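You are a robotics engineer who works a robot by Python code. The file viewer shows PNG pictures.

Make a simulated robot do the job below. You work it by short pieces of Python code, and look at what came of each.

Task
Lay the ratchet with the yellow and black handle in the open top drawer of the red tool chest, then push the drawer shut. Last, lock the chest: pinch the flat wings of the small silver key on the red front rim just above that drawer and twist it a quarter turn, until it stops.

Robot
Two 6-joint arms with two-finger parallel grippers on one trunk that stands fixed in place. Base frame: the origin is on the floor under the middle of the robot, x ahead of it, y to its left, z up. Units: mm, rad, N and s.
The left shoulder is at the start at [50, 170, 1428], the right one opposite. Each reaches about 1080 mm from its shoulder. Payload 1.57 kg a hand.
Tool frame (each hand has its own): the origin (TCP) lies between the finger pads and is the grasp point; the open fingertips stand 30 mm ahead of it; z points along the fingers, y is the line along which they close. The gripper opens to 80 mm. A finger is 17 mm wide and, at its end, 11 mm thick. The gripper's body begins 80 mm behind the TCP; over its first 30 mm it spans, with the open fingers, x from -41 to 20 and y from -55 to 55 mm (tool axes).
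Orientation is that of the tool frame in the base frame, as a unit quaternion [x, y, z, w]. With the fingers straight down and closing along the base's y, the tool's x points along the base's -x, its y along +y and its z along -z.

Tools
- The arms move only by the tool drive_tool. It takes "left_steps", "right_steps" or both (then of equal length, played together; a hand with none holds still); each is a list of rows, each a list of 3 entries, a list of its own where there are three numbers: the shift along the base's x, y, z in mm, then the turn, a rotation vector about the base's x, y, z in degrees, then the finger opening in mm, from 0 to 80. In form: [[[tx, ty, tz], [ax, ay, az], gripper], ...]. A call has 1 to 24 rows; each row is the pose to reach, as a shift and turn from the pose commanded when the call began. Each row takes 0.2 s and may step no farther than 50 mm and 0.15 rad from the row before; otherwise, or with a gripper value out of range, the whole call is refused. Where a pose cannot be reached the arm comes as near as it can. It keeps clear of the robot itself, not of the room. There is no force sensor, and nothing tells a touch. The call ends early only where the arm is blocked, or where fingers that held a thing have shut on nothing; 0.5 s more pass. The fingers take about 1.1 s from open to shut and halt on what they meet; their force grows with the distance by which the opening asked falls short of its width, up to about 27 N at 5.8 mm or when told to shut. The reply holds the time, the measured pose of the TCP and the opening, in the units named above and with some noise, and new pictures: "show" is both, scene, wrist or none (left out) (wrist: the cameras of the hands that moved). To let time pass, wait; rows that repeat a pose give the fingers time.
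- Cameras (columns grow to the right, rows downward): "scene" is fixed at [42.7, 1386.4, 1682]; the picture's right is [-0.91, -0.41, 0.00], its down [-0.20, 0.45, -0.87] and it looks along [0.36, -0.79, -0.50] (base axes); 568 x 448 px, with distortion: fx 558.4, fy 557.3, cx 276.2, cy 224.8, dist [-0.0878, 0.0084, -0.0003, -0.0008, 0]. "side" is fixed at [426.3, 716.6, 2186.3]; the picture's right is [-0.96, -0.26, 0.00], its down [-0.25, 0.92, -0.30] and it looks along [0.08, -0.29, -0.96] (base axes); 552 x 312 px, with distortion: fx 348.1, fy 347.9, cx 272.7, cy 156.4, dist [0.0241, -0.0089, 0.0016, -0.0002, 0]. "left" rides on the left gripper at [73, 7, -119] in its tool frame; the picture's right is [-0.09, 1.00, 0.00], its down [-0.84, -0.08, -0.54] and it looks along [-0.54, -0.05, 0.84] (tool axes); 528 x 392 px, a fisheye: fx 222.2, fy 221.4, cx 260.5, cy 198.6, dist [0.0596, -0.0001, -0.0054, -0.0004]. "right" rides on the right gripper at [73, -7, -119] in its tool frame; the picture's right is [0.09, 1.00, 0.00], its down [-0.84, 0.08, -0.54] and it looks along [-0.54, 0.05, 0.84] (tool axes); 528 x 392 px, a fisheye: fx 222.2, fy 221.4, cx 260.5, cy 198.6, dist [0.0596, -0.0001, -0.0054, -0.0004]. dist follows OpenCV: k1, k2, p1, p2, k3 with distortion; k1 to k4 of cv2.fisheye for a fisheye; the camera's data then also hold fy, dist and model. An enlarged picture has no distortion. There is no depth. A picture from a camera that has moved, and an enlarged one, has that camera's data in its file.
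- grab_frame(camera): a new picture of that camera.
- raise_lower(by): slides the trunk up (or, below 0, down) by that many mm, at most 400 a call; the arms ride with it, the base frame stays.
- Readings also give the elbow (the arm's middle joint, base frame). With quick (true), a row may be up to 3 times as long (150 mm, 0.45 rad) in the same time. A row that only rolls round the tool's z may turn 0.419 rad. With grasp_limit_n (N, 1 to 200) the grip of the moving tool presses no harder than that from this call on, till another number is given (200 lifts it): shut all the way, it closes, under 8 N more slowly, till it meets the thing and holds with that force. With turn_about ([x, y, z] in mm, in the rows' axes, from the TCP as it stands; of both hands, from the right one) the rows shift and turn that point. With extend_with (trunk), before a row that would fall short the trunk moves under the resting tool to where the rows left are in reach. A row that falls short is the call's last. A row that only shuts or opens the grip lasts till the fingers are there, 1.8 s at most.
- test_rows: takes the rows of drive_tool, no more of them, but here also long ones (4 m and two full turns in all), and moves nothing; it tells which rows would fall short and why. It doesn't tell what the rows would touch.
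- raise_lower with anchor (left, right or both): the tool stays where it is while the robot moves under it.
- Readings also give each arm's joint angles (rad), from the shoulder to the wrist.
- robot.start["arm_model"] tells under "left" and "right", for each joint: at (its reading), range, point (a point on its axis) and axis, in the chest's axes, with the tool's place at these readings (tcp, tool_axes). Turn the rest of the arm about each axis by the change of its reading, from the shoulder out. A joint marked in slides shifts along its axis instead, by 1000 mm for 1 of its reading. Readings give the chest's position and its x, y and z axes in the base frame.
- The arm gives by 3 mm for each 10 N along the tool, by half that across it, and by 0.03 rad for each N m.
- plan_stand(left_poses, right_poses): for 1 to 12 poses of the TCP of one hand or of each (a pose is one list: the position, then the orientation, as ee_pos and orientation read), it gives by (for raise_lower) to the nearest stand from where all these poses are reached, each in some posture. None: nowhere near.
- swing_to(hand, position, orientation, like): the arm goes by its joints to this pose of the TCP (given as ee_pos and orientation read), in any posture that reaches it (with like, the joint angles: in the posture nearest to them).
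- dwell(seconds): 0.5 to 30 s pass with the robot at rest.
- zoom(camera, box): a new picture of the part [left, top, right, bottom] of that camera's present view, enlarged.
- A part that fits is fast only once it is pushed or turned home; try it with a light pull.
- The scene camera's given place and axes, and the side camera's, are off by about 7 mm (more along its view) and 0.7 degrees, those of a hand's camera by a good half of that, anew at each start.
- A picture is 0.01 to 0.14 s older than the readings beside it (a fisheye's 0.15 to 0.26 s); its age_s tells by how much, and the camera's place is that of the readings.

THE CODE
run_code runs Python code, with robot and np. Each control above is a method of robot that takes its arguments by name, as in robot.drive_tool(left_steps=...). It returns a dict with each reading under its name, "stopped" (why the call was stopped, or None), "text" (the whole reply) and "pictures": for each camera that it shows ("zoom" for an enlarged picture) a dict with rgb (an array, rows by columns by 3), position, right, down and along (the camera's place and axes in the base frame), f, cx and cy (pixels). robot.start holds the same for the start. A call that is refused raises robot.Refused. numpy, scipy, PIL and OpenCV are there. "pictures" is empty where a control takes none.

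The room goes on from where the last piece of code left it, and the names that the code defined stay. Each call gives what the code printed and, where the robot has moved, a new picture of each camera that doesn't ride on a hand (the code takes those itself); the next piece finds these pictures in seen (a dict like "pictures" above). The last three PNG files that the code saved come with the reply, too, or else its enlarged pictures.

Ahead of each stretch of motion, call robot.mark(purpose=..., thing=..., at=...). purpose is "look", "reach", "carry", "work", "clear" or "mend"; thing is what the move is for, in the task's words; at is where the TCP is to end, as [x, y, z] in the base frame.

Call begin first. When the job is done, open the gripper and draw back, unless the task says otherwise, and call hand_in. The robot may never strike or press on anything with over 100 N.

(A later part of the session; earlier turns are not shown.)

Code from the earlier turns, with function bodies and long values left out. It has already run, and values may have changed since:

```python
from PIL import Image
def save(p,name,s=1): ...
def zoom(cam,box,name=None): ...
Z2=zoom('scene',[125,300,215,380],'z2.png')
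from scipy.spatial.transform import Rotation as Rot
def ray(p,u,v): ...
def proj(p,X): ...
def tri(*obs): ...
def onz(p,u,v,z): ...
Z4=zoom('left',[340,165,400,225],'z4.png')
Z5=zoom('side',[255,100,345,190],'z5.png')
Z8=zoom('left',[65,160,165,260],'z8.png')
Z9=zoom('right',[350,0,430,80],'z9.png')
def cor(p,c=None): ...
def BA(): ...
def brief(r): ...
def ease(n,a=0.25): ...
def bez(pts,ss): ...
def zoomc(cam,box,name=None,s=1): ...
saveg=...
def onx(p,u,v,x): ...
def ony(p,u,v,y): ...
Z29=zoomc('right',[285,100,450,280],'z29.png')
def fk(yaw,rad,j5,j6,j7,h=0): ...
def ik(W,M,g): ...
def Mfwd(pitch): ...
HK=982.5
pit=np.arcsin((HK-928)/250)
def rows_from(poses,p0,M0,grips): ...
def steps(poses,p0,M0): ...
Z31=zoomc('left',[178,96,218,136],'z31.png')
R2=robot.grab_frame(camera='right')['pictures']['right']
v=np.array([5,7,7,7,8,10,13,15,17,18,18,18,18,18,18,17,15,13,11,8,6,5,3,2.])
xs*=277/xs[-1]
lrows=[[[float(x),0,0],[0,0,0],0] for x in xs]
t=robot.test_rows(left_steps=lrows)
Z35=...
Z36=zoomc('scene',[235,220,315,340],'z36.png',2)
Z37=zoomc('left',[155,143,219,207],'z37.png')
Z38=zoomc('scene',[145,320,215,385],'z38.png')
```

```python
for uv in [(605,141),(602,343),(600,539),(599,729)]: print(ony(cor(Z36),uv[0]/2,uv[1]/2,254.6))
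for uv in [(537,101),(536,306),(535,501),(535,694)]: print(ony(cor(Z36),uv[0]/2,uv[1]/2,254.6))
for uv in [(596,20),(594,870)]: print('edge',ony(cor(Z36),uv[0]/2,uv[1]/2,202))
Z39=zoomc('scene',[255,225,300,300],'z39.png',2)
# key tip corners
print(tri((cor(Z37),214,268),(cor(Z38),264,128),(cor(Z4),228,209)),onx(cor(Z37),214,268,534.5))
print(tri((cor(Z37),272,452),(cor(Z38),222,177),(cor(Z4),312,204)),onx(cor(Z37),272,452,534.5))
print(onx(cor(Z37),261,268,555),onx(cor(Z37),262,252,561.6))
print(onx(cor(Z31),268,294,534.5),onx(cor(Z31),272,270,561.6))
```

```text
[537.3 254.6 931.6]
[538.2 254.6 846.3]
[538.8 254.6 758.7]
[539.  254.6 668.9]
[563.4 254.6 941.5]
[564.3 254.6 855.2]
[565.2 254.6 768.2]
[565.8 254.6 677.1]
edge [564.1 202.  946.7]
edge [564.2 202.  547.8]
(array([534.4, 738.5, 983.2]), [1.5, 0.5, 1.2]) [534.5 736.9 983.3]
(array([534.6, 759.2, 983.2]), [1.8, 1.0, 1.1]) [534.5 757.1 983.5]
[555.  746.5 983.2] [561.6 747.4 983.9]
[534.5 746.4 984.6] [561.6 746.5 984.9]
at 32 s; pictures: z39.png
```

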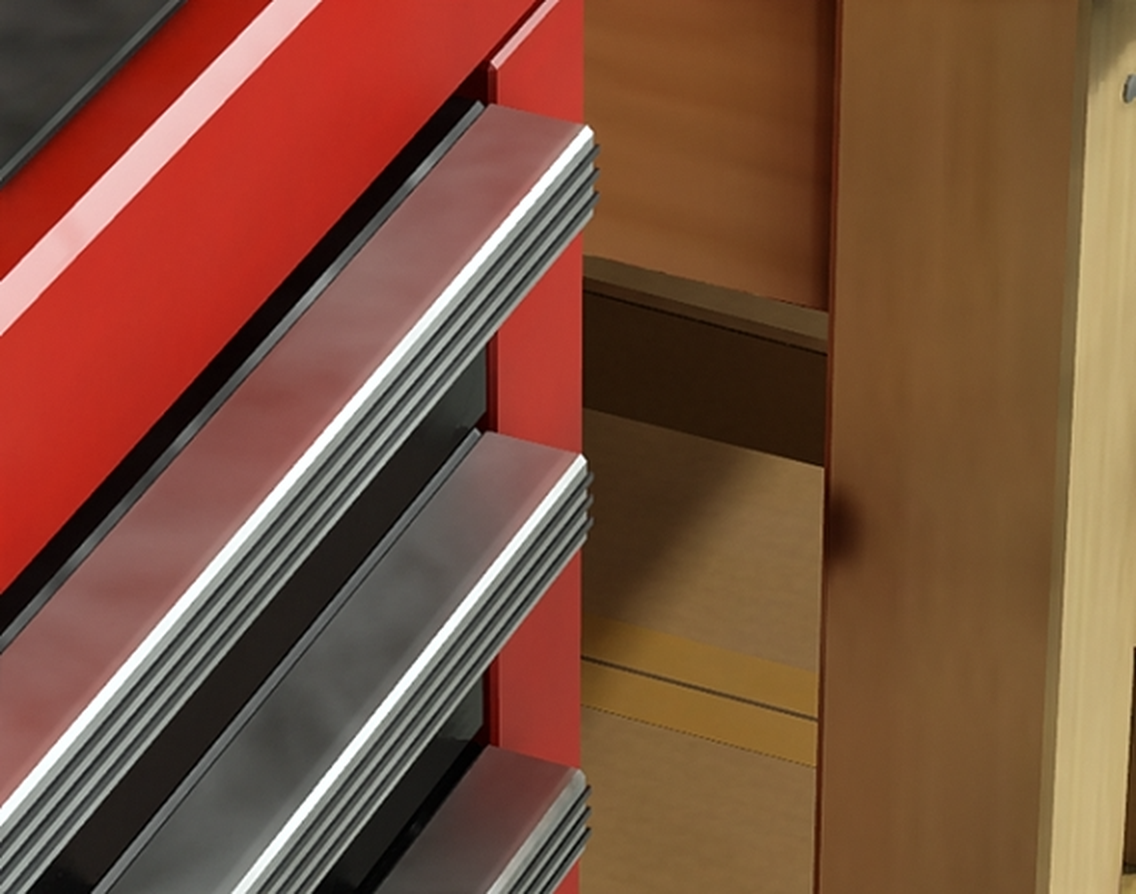

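```python
r=robot.drive_tool(left_steps=[[[1.5,0,0],[0,0,0],0],[[3,0,0],[0,0,0],0]]);brief(r)
Z40=zoomc('scene',[255,225,300,300])
tipx=265+280.0
def kp(tx,y,pitch):
    M=Mfwd(pitch);W=np.array([tx-250*np.cos(pitch),y,HK]);return W+220*M[:,2],M
p0,M0=kp(tipx,750,pit)
ss=ease(10,0.25)
pth=bez([[tipx,928],[500,926],[495,HK+2],[526,HK]],ss)
poses=[kp(x,750-2.5*s,np.arcsin((HK-z)/250)) for (x,z),s in zip(pth,ss)]
print(pth.round(1))
gr=[0,0,8,16,24,24,24,24,24,24]
gr=[0,0,24,24,24,24,24,24,24,24]
lrows=rows_from(poses,p0,M0,gr)
t=robot.test_rows(left_steps=lrows);print(t['text'])
if 'every row' in t['text']:
    robot.mark(purpose='reach',thing='small silver key',at=[522,748,983])
    r=robot.drive_tool(left_steps=lrows);brief(r)
    Z41=zoomc('left',[205,105,305,205],'z41.png')
    Z42=zoomc('scene',[145,315,215,380],'z42.png')
    Z43=zoomc('scene',[255,225,300,300])
    Image.fromarray(np.hstack([np.asarray(z['rgb'])[:,200:330] for z in (Z39,Z40,Z43)]).astype(np.uint8)).resize((780,894),Image.LANCZOS).save('cmp.png')
```

```text
stopped: None t 32.9
  left_ee_pos [509.4, 750.6, 934.4]
  left_orientation [0.552, -0.552, 0.443, -0.442]
  left_opening 0.0
  left_joint angles [1.171, 0.0, 0.115, 0.115, 1.333, -1.182, 0.093]
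  right_ee_pos [398.3, 35.8, 762.9]
  chest position [-1.0, 0.9, 982.2]
[[541.6 928. ]
 [532.9 929. ]
 [522.8 933.1]
 [514.4 940.2]
 [508.7 949.6]
 [506.3 960.3]
 [507.9 971.1]
 [514.4 979.7]
 [522.7 982.5]
 [526.  982.5]]
every row is in reach
stopped: None t 35.2
  left_ee_pos [493.7, 749.3, 982.1]
  left_orientation [0.5, -0.5, 0.501, -0.499]
  left_opening 24.1
  left_joint angles [1.201, 0.0, 0.11, 0.11, 1.573, -1.201, 0.0]
  right_ee_pos [400.2, 37.3, 761.7]
  chest position [-0.4, 1.0, 982.2]
at 35 s; pictures: scene, side, z41.png, z42.png, cmp.png
```

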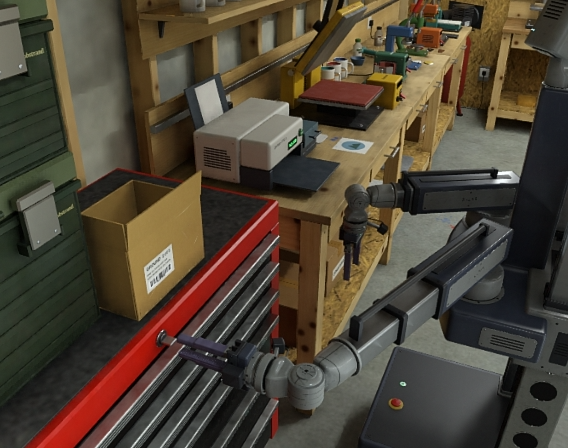

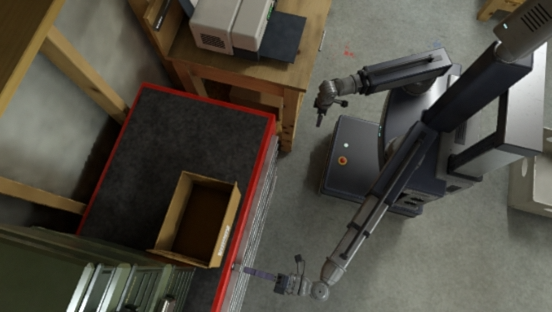

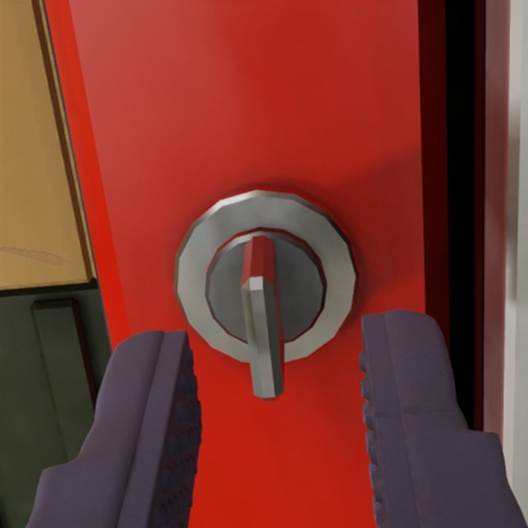

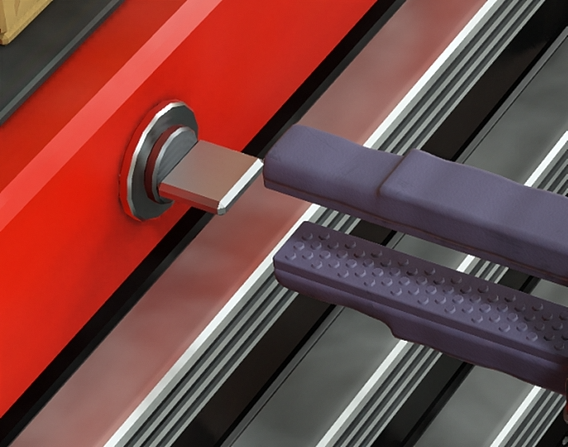

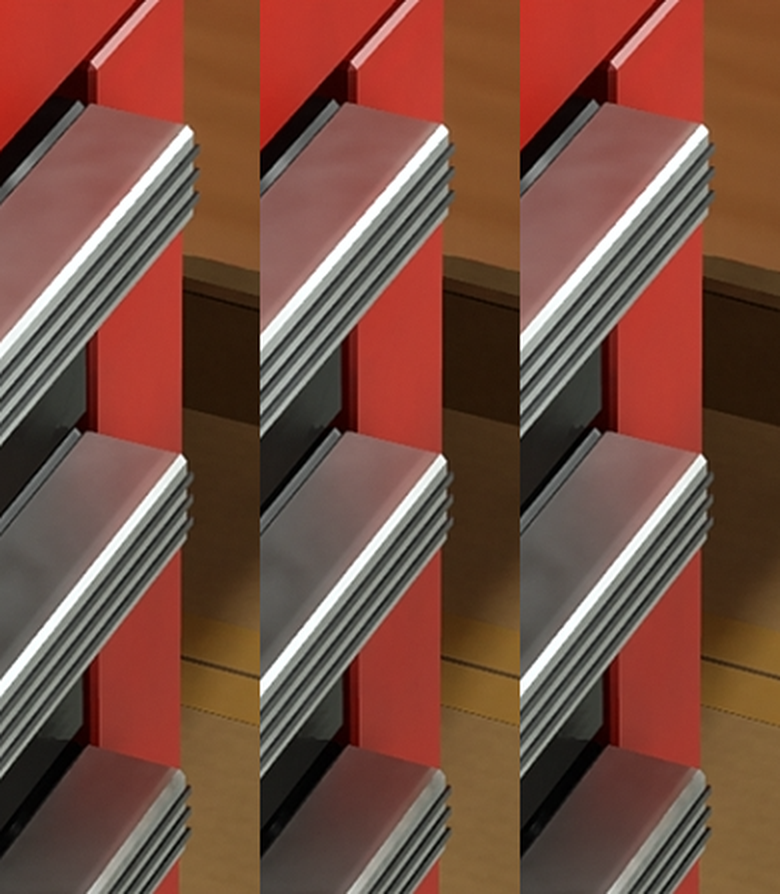

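```python
k1=tri((cor(Z41),256,283),(cor(Z42),262,162));k2=tri((cor(Z41),268,397),(cor(Z42),221,210))
f1=tri((cor(Z41),363,316),(cor(Z42),304,221))
print(k1,k2,f1)
print(onz(cor(Z42),274,255,f1[0][2]),onz(cor(Z42),304,221,f1[0][2]),onx(cor(Z41),187,332,f1[0][0]),onx(cor(Z41),363,316,f1[0][0]),onz(cor(Z42),265,187,f1[0][2]+24.5))
print(onx(cor(Z41),256,283,534.5),onx(cor(Z41),268,397,534.5),onx(cor(Z41),266,289,555))
print(onx(cor(Z41),187,332,523.7),onx(cor(Z41),363,316,523.7))
for sg in (1,-1):
    print(robot.test_rows(left_steps=[[[27,0,0],[0,0,0],24]]+[[[27,0,0],[sg*a,0,0],24] for a in (20,40,60,80,95)])['text'])
```

```text
(array([534.9, 738.4, 984.3]), [1.4, 1.4]) (array([535. , 758.6, 984.1]), [1.8, 1.8]) (array([522.2, 739.7, 968.5]), [1.3, 1.3])
[521.4 756.2 968.5] [521.2 741.4 968.5] [522.2 739.  995.1] [522.2 738.7 969.6] [521.5 756.5 993. ]
[534.5 737.2 985.3] [534.5 757.  985.4] [555.  746.6 985.2]
[523.7 739.6 995.4] [523.7 739.4 969.5]
every row is in reach
every row is in reach
at 35 s; pictures: scene, side
```

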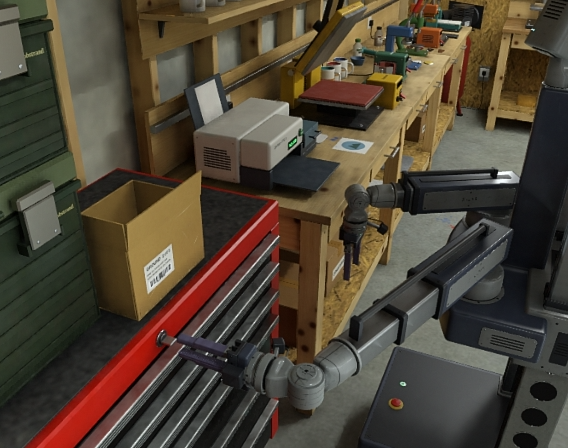

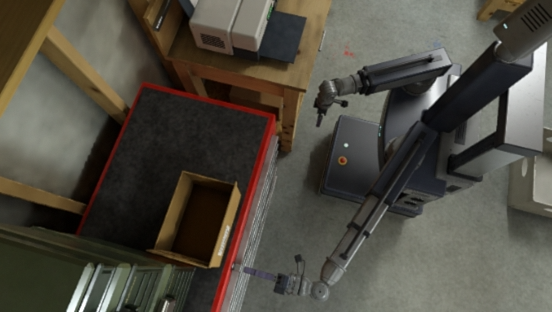

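```python
p0,M0=kp(526,747.5,0)
ss=ease(5,0.35)
PK=-0.0105
poses=[kp(526+29*s,747.5+0.5*s,PK*min(1,2*s)) for s in ss]
lrows=rows_from(poses+[poses[-1]],p0,M0,[24]*5+[0])
t=robot.test_rows(left_steps=lrows);print(t['text'])
if 'every row' in t['text']:
    r=robot.drive_tool(left_steps=lrows);brief(r)
    Z44=zoomc('left',[205,115,305,215],'z44.png')
    Z45=zoomc('scene',[145,315,215,380],'z45.png')
    Z46=zoomc('side',[215,248,275,290],'z46.png',2)
```

```text
every row is in reach
stopped: None t 37.4
  left_ee_pos [523.9, 748.3, 983.7]
  left_orientation [0.499, -0.497, 0.502, -0.501]
  left_opening 4.8
  left_joint angles [1.157, 0.0, 0.115, 0.115, 1.578, -1.157, -0.002]
  right_ee_pos [400.1, 37.0, 762.0]
  chest position [-0.5, 0.6, 982.5]
at 37 s; pictures: scene, side, z44.png, z45.png, z46.png
```

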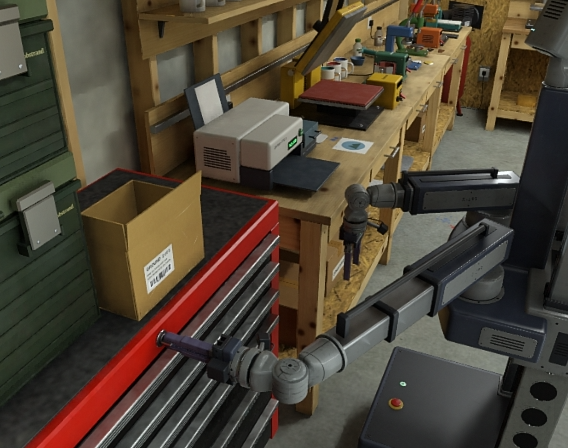

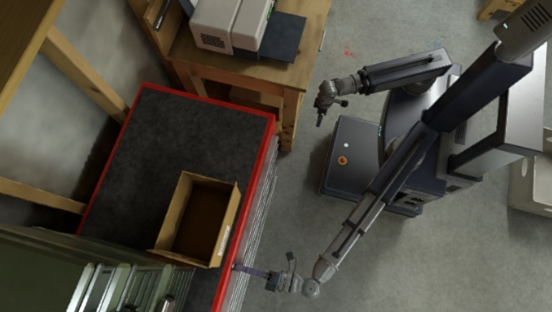

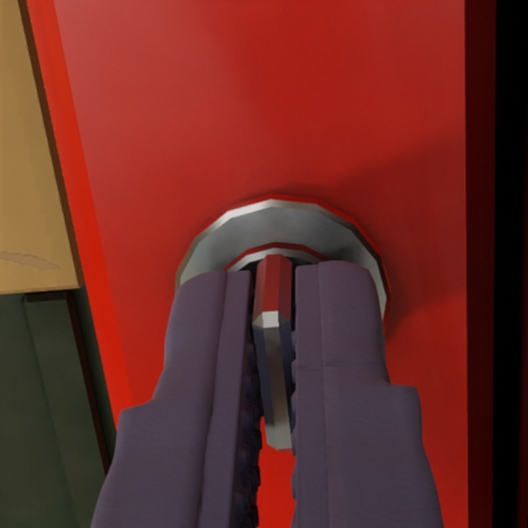

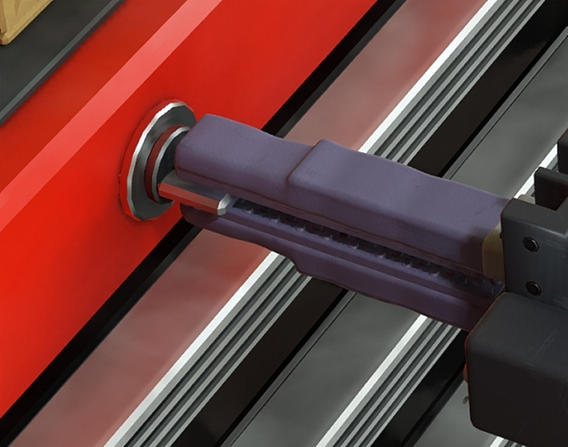

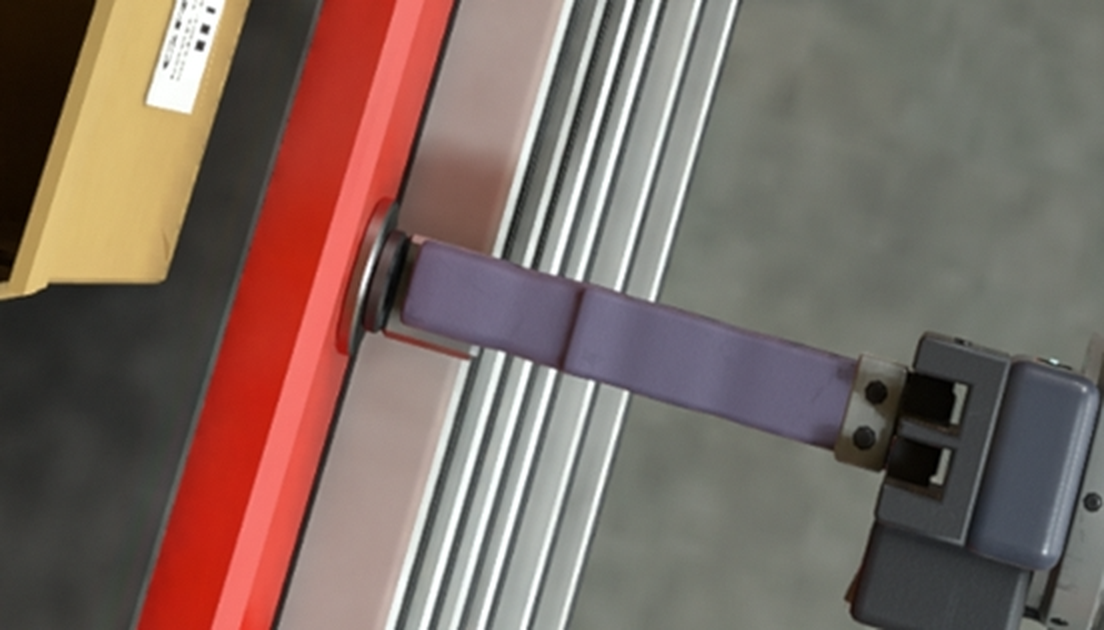

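```python
def keypose(th,tx=555):
    t=np.radians(th)
    y=748+2*(1-np.cos(t));dz=-1.0*np.sin(t)
    p,M=kp(tx,y,PK-dz/240)
    return p,M@Rot.from_rotvec([0,0,t]).as_matrix()
def roll_of(r):
    M=Rot.from_quat(r['left_orientation']).as_matrix();return np.degrees(np.arctan2(-M[2,0],-M[1,0]))
robot.mark(purpose='work',thing='small silver key',at=[524,750,983])
p0,M0=keypose(0)
lrows=rows_from([keypose(a) for a in (4,9,14)],p0,M0,[0]*3)
r=robot.drive_tool(left_steps=lrows);brief(r);print(roll_of(r))
Z47=zoomc('left',[205,115,305,215],'z47.png')
Z48=zoomc('scene',[145,315,215,380],'z48.png')
```

```text
stopped: None t 38.5
  left_ee_pos [523.6, 748.5, 983.4]
  left_orientation [-0.441, 0.55, -0.444, 0.553]
  left_opening 8.7
  left_joint angles [1.157, 0.0, 0.115, 0.115, 1.578, -1.159, -0.223]
  right_ee_pos [400.0, 37.0, 761.8]
  chest position [-0.6, 0.5, 982.2]
12.515756080761852
at 39 s; pictures: scene, side, z47.png, z48.png
```

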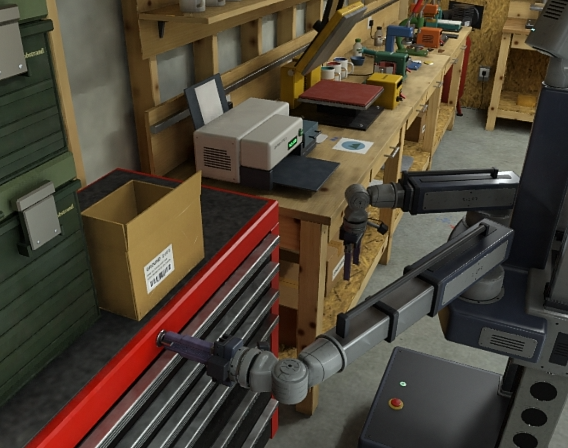

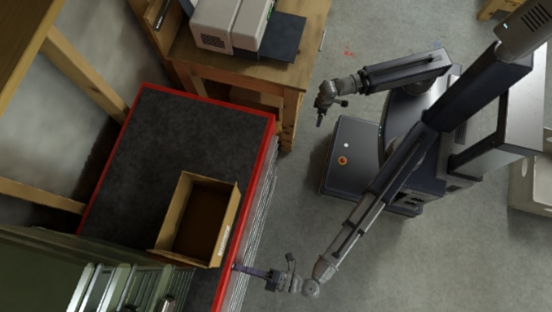

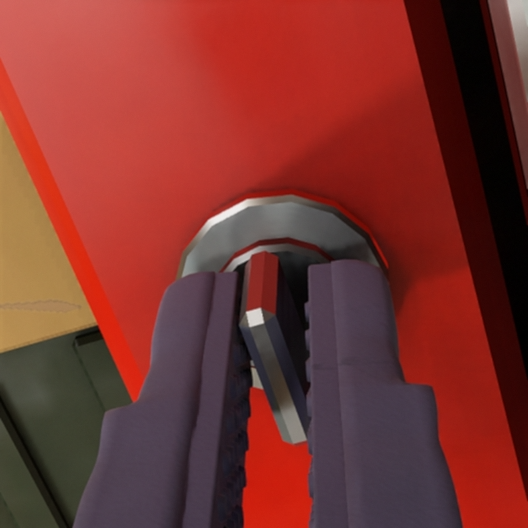

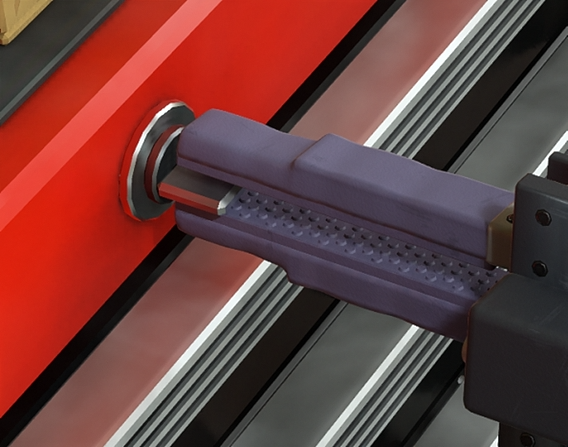

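```python
p0,M0=keypose(14)
lrows=rows_from([keypose(a) for a in (8,0,-8,-16)],p0,M0,[0]*4)
r=robot.drive_tool(left_steps=lrows);brief(r);print(roll_of(r));TH=-16
if r['stopped'] is None and r['left_opening']<6.5:
    p0,M0=keypose(-16)
    angs=(-22,-30,-38,-46,-54,-62,-70,-78,-85,-90,-94)
    lrows=rows_from([keypose(a) for a in angs],p0,M0,[0]*len(angs))
    r=robot.drive_tool(left_steps=lrows);brief(r);print(roll_of(r));TH=-94
Z49=zoomc('left',[205,115,305,215],'z49.png')
Z50=zoomc('scene',[145,315,215,380],'z50.png')
Z51=zoomc('side',[215,248,275,290],'z51.png',2)
```

```text
stopped: None t 39.8
  left_ee_pos [523.0, 748.7, 985.5]
  left_orientation [0.563, -0.423, 0.565, -0.43]
  left_opening 5.0
  left_joint angles [1.157, 0.0, 0.115, 0.115, 1.58, -1.152, 0.271]
  right_ee_pos [400.0, 36.9, 761.8]
  chest position [-0.6, 0.4, 982.3]
-15.80746520336726
stopped: None t 42.4
  left_ee_pos [522.0, 749.3, 985.9]
  left_orientation [0.701, 0.018, 0.712, 0.019]
  left_opening 5.5
  left_joint angles [1.159, 0.0, 0.117, 0.117, 1.588, -1.159, 1.616]
  right_ee_pos [400.2, 37.0, 761.6]
  chest position [-0.4, 0.6, 982.1]
-93.00075287617294
at 42 s; pictures: scene, side, z49.png, z50.png, z51.png
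```

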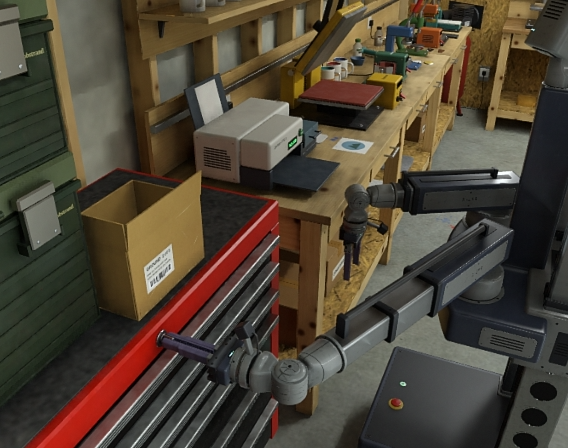

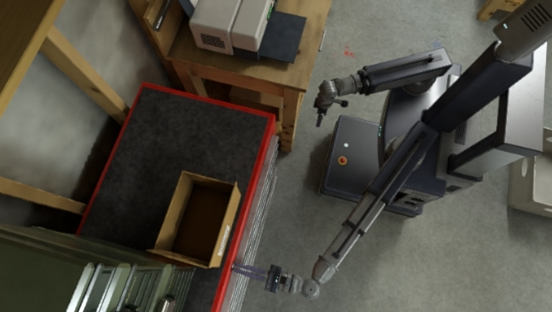

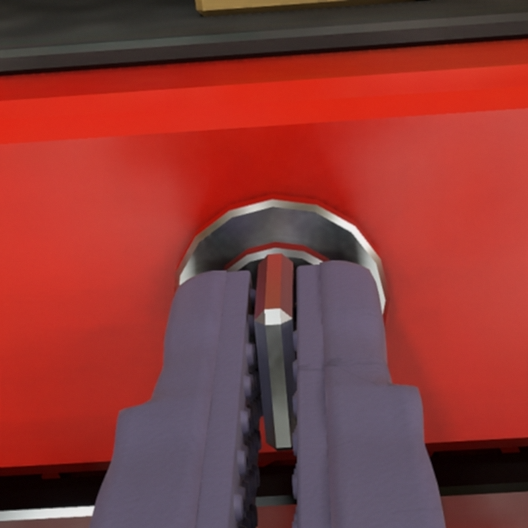

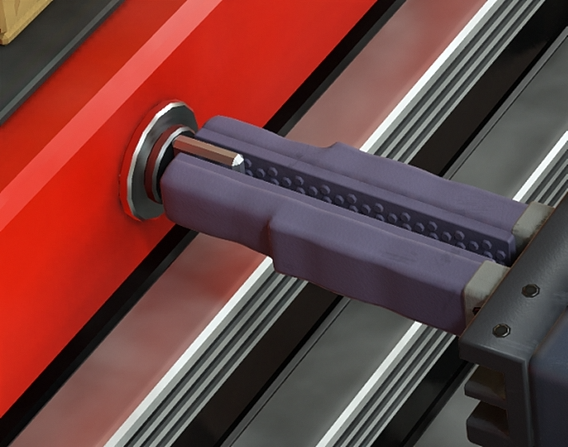

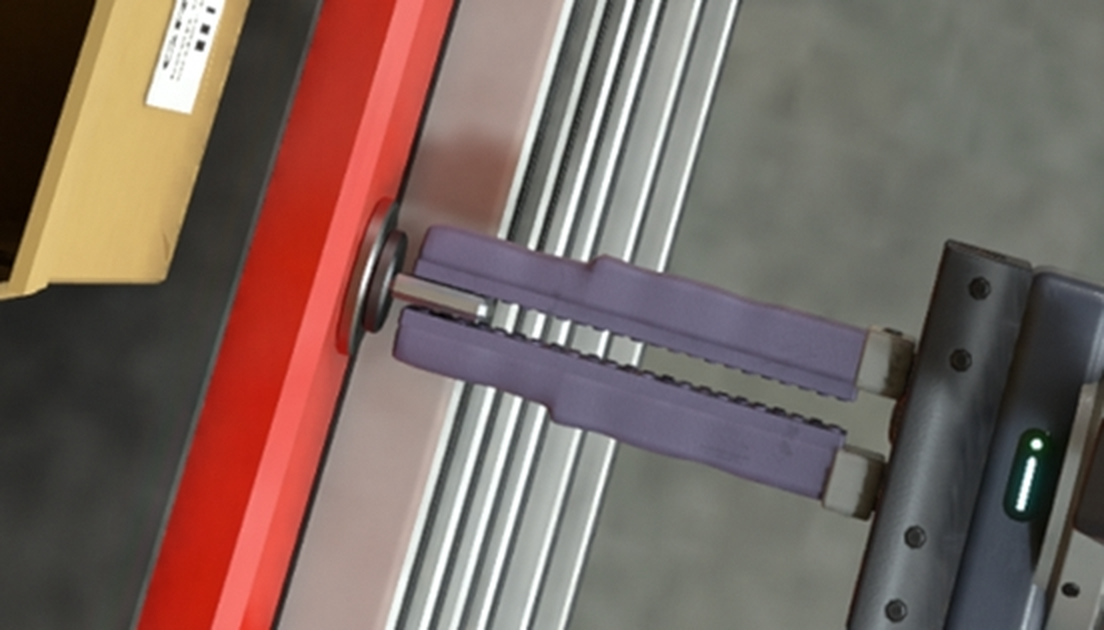

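```python
p0,M0=keypose(-94)
lrows=rows_from([keypose(a) for a in (-97,-100)],p0,M0,[0]*2)
r=robot.drive_tool(left_steps=lrows);brief(r);print(roll_of(r));TH=-100
Z52=zoomc('left',[205,115,305,215],'z52.png')
Z53=zoomc('scene',[145,315,215,380],'z53.png')
```

```text
stopped: None t 43.1
  left_ee_pos [522.0, 749.4, 985.6]
  left_orientation [0.7, 0.055, 0.71, 0.056]
  left_opening 7.5
  left_joint angles [1.159, 0.0, 0.117, 0.117, 1.587, -1.159, 1.721]
  right_ee_pos [400.2, 37.1, 761.6]
  chest position [-0.3, 0.7, 982.2]
-99.00348055887851
at 43 s; pictures: scene, side, z52.png, z53.png
```

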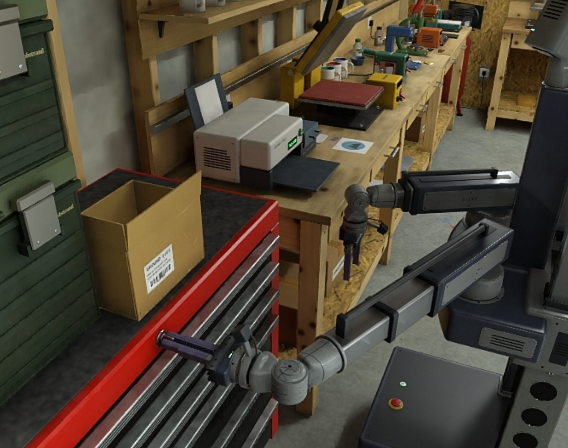

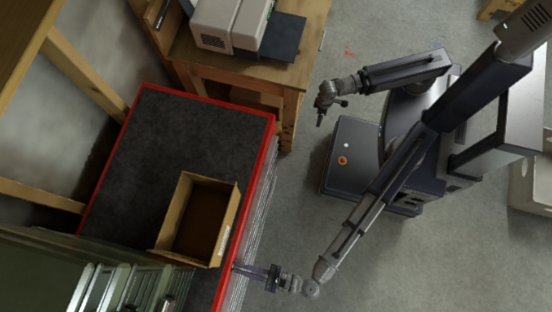

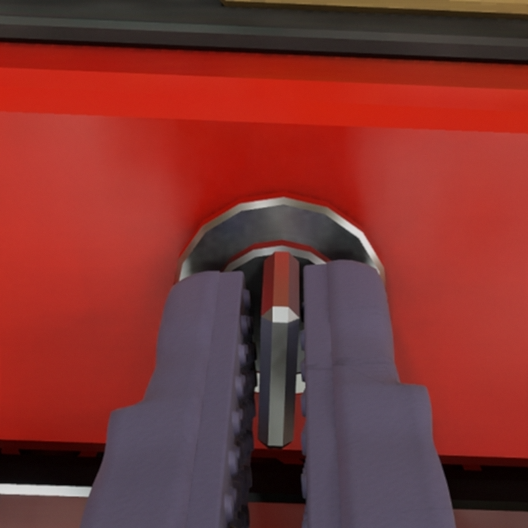

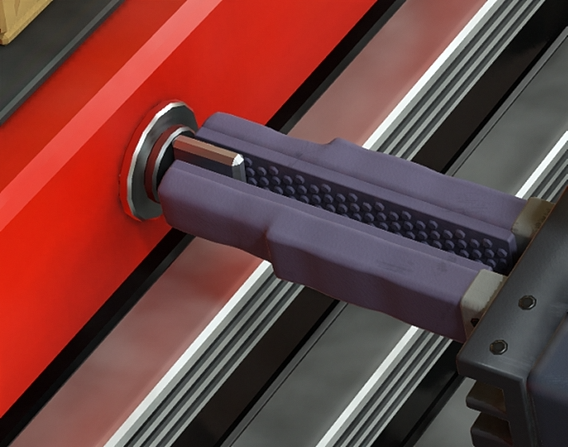

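```python
robot.mark(purpose='clear',thing='small silver key',at=[392,750,986])
lrows=[[[0,0,0],[0,0,0],36]]+[[[float(-130*s),0,0],[0,0,0],80] for s in ease(6,0.35)]
t=robot.test_rows(left_steps=lrows);print(t['text'])
r=robot.drive_tool(left_steps=lrows);brief(r)
Z54=zoomc('left',[205,75,305,175],'z54.png')
Z55=zoomc('scene',[145,315,215,380],'z55.png')
Z56=zoomc('scene',[255,225,300,300],'z56.png')
```

```text
every row is in reach
stopped: None t 45.9
  left_ee_pos [393.1, 751.0, 985.0]
  left_orientation [0.699, 0.06, 0.71, 0.061]
  left_opening 79.6
  left_joint angles [1.363, 0.0, 0.096, 0.096, 1.587, -1.361, 1.738]
  right_ee_pos [400.1, 37.3, 761.7]
  chest position [-0.5, 1.0, 982.2]
at 46 s; pictures: scene, side, z54.png, z55.png, z56.png
```

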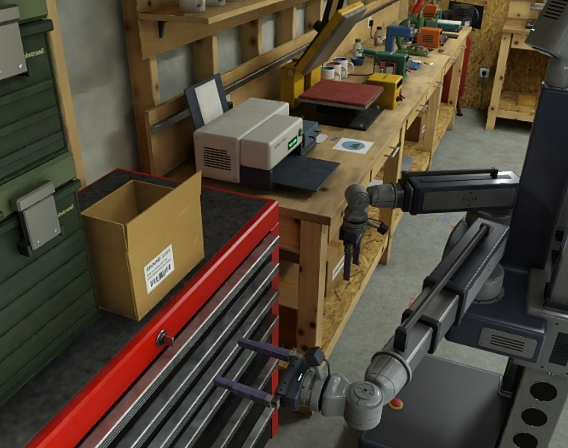

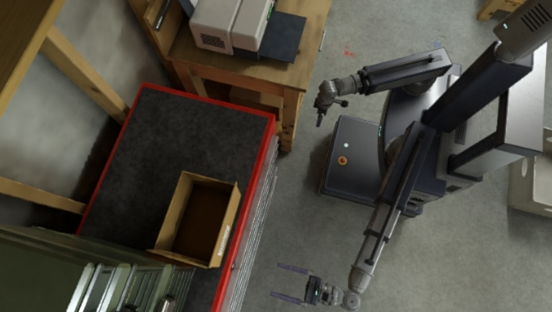

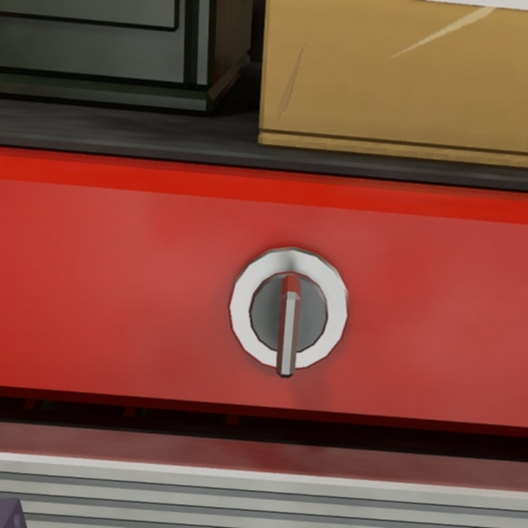

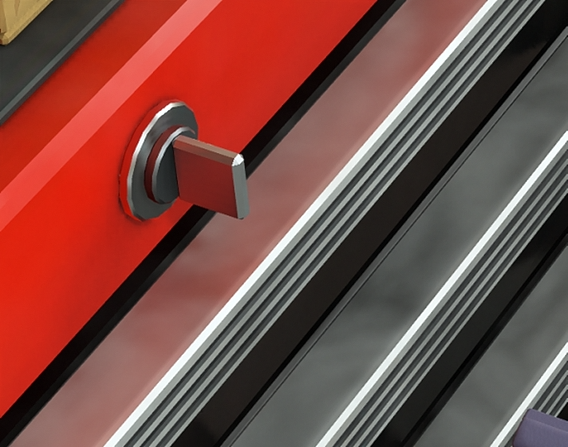

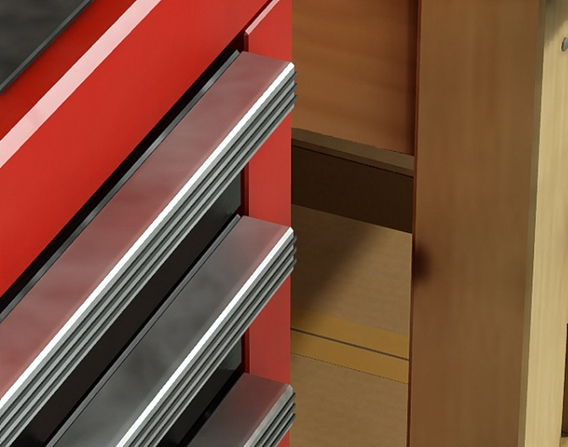

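Request:
hand_in()

```text
Handed in.
```

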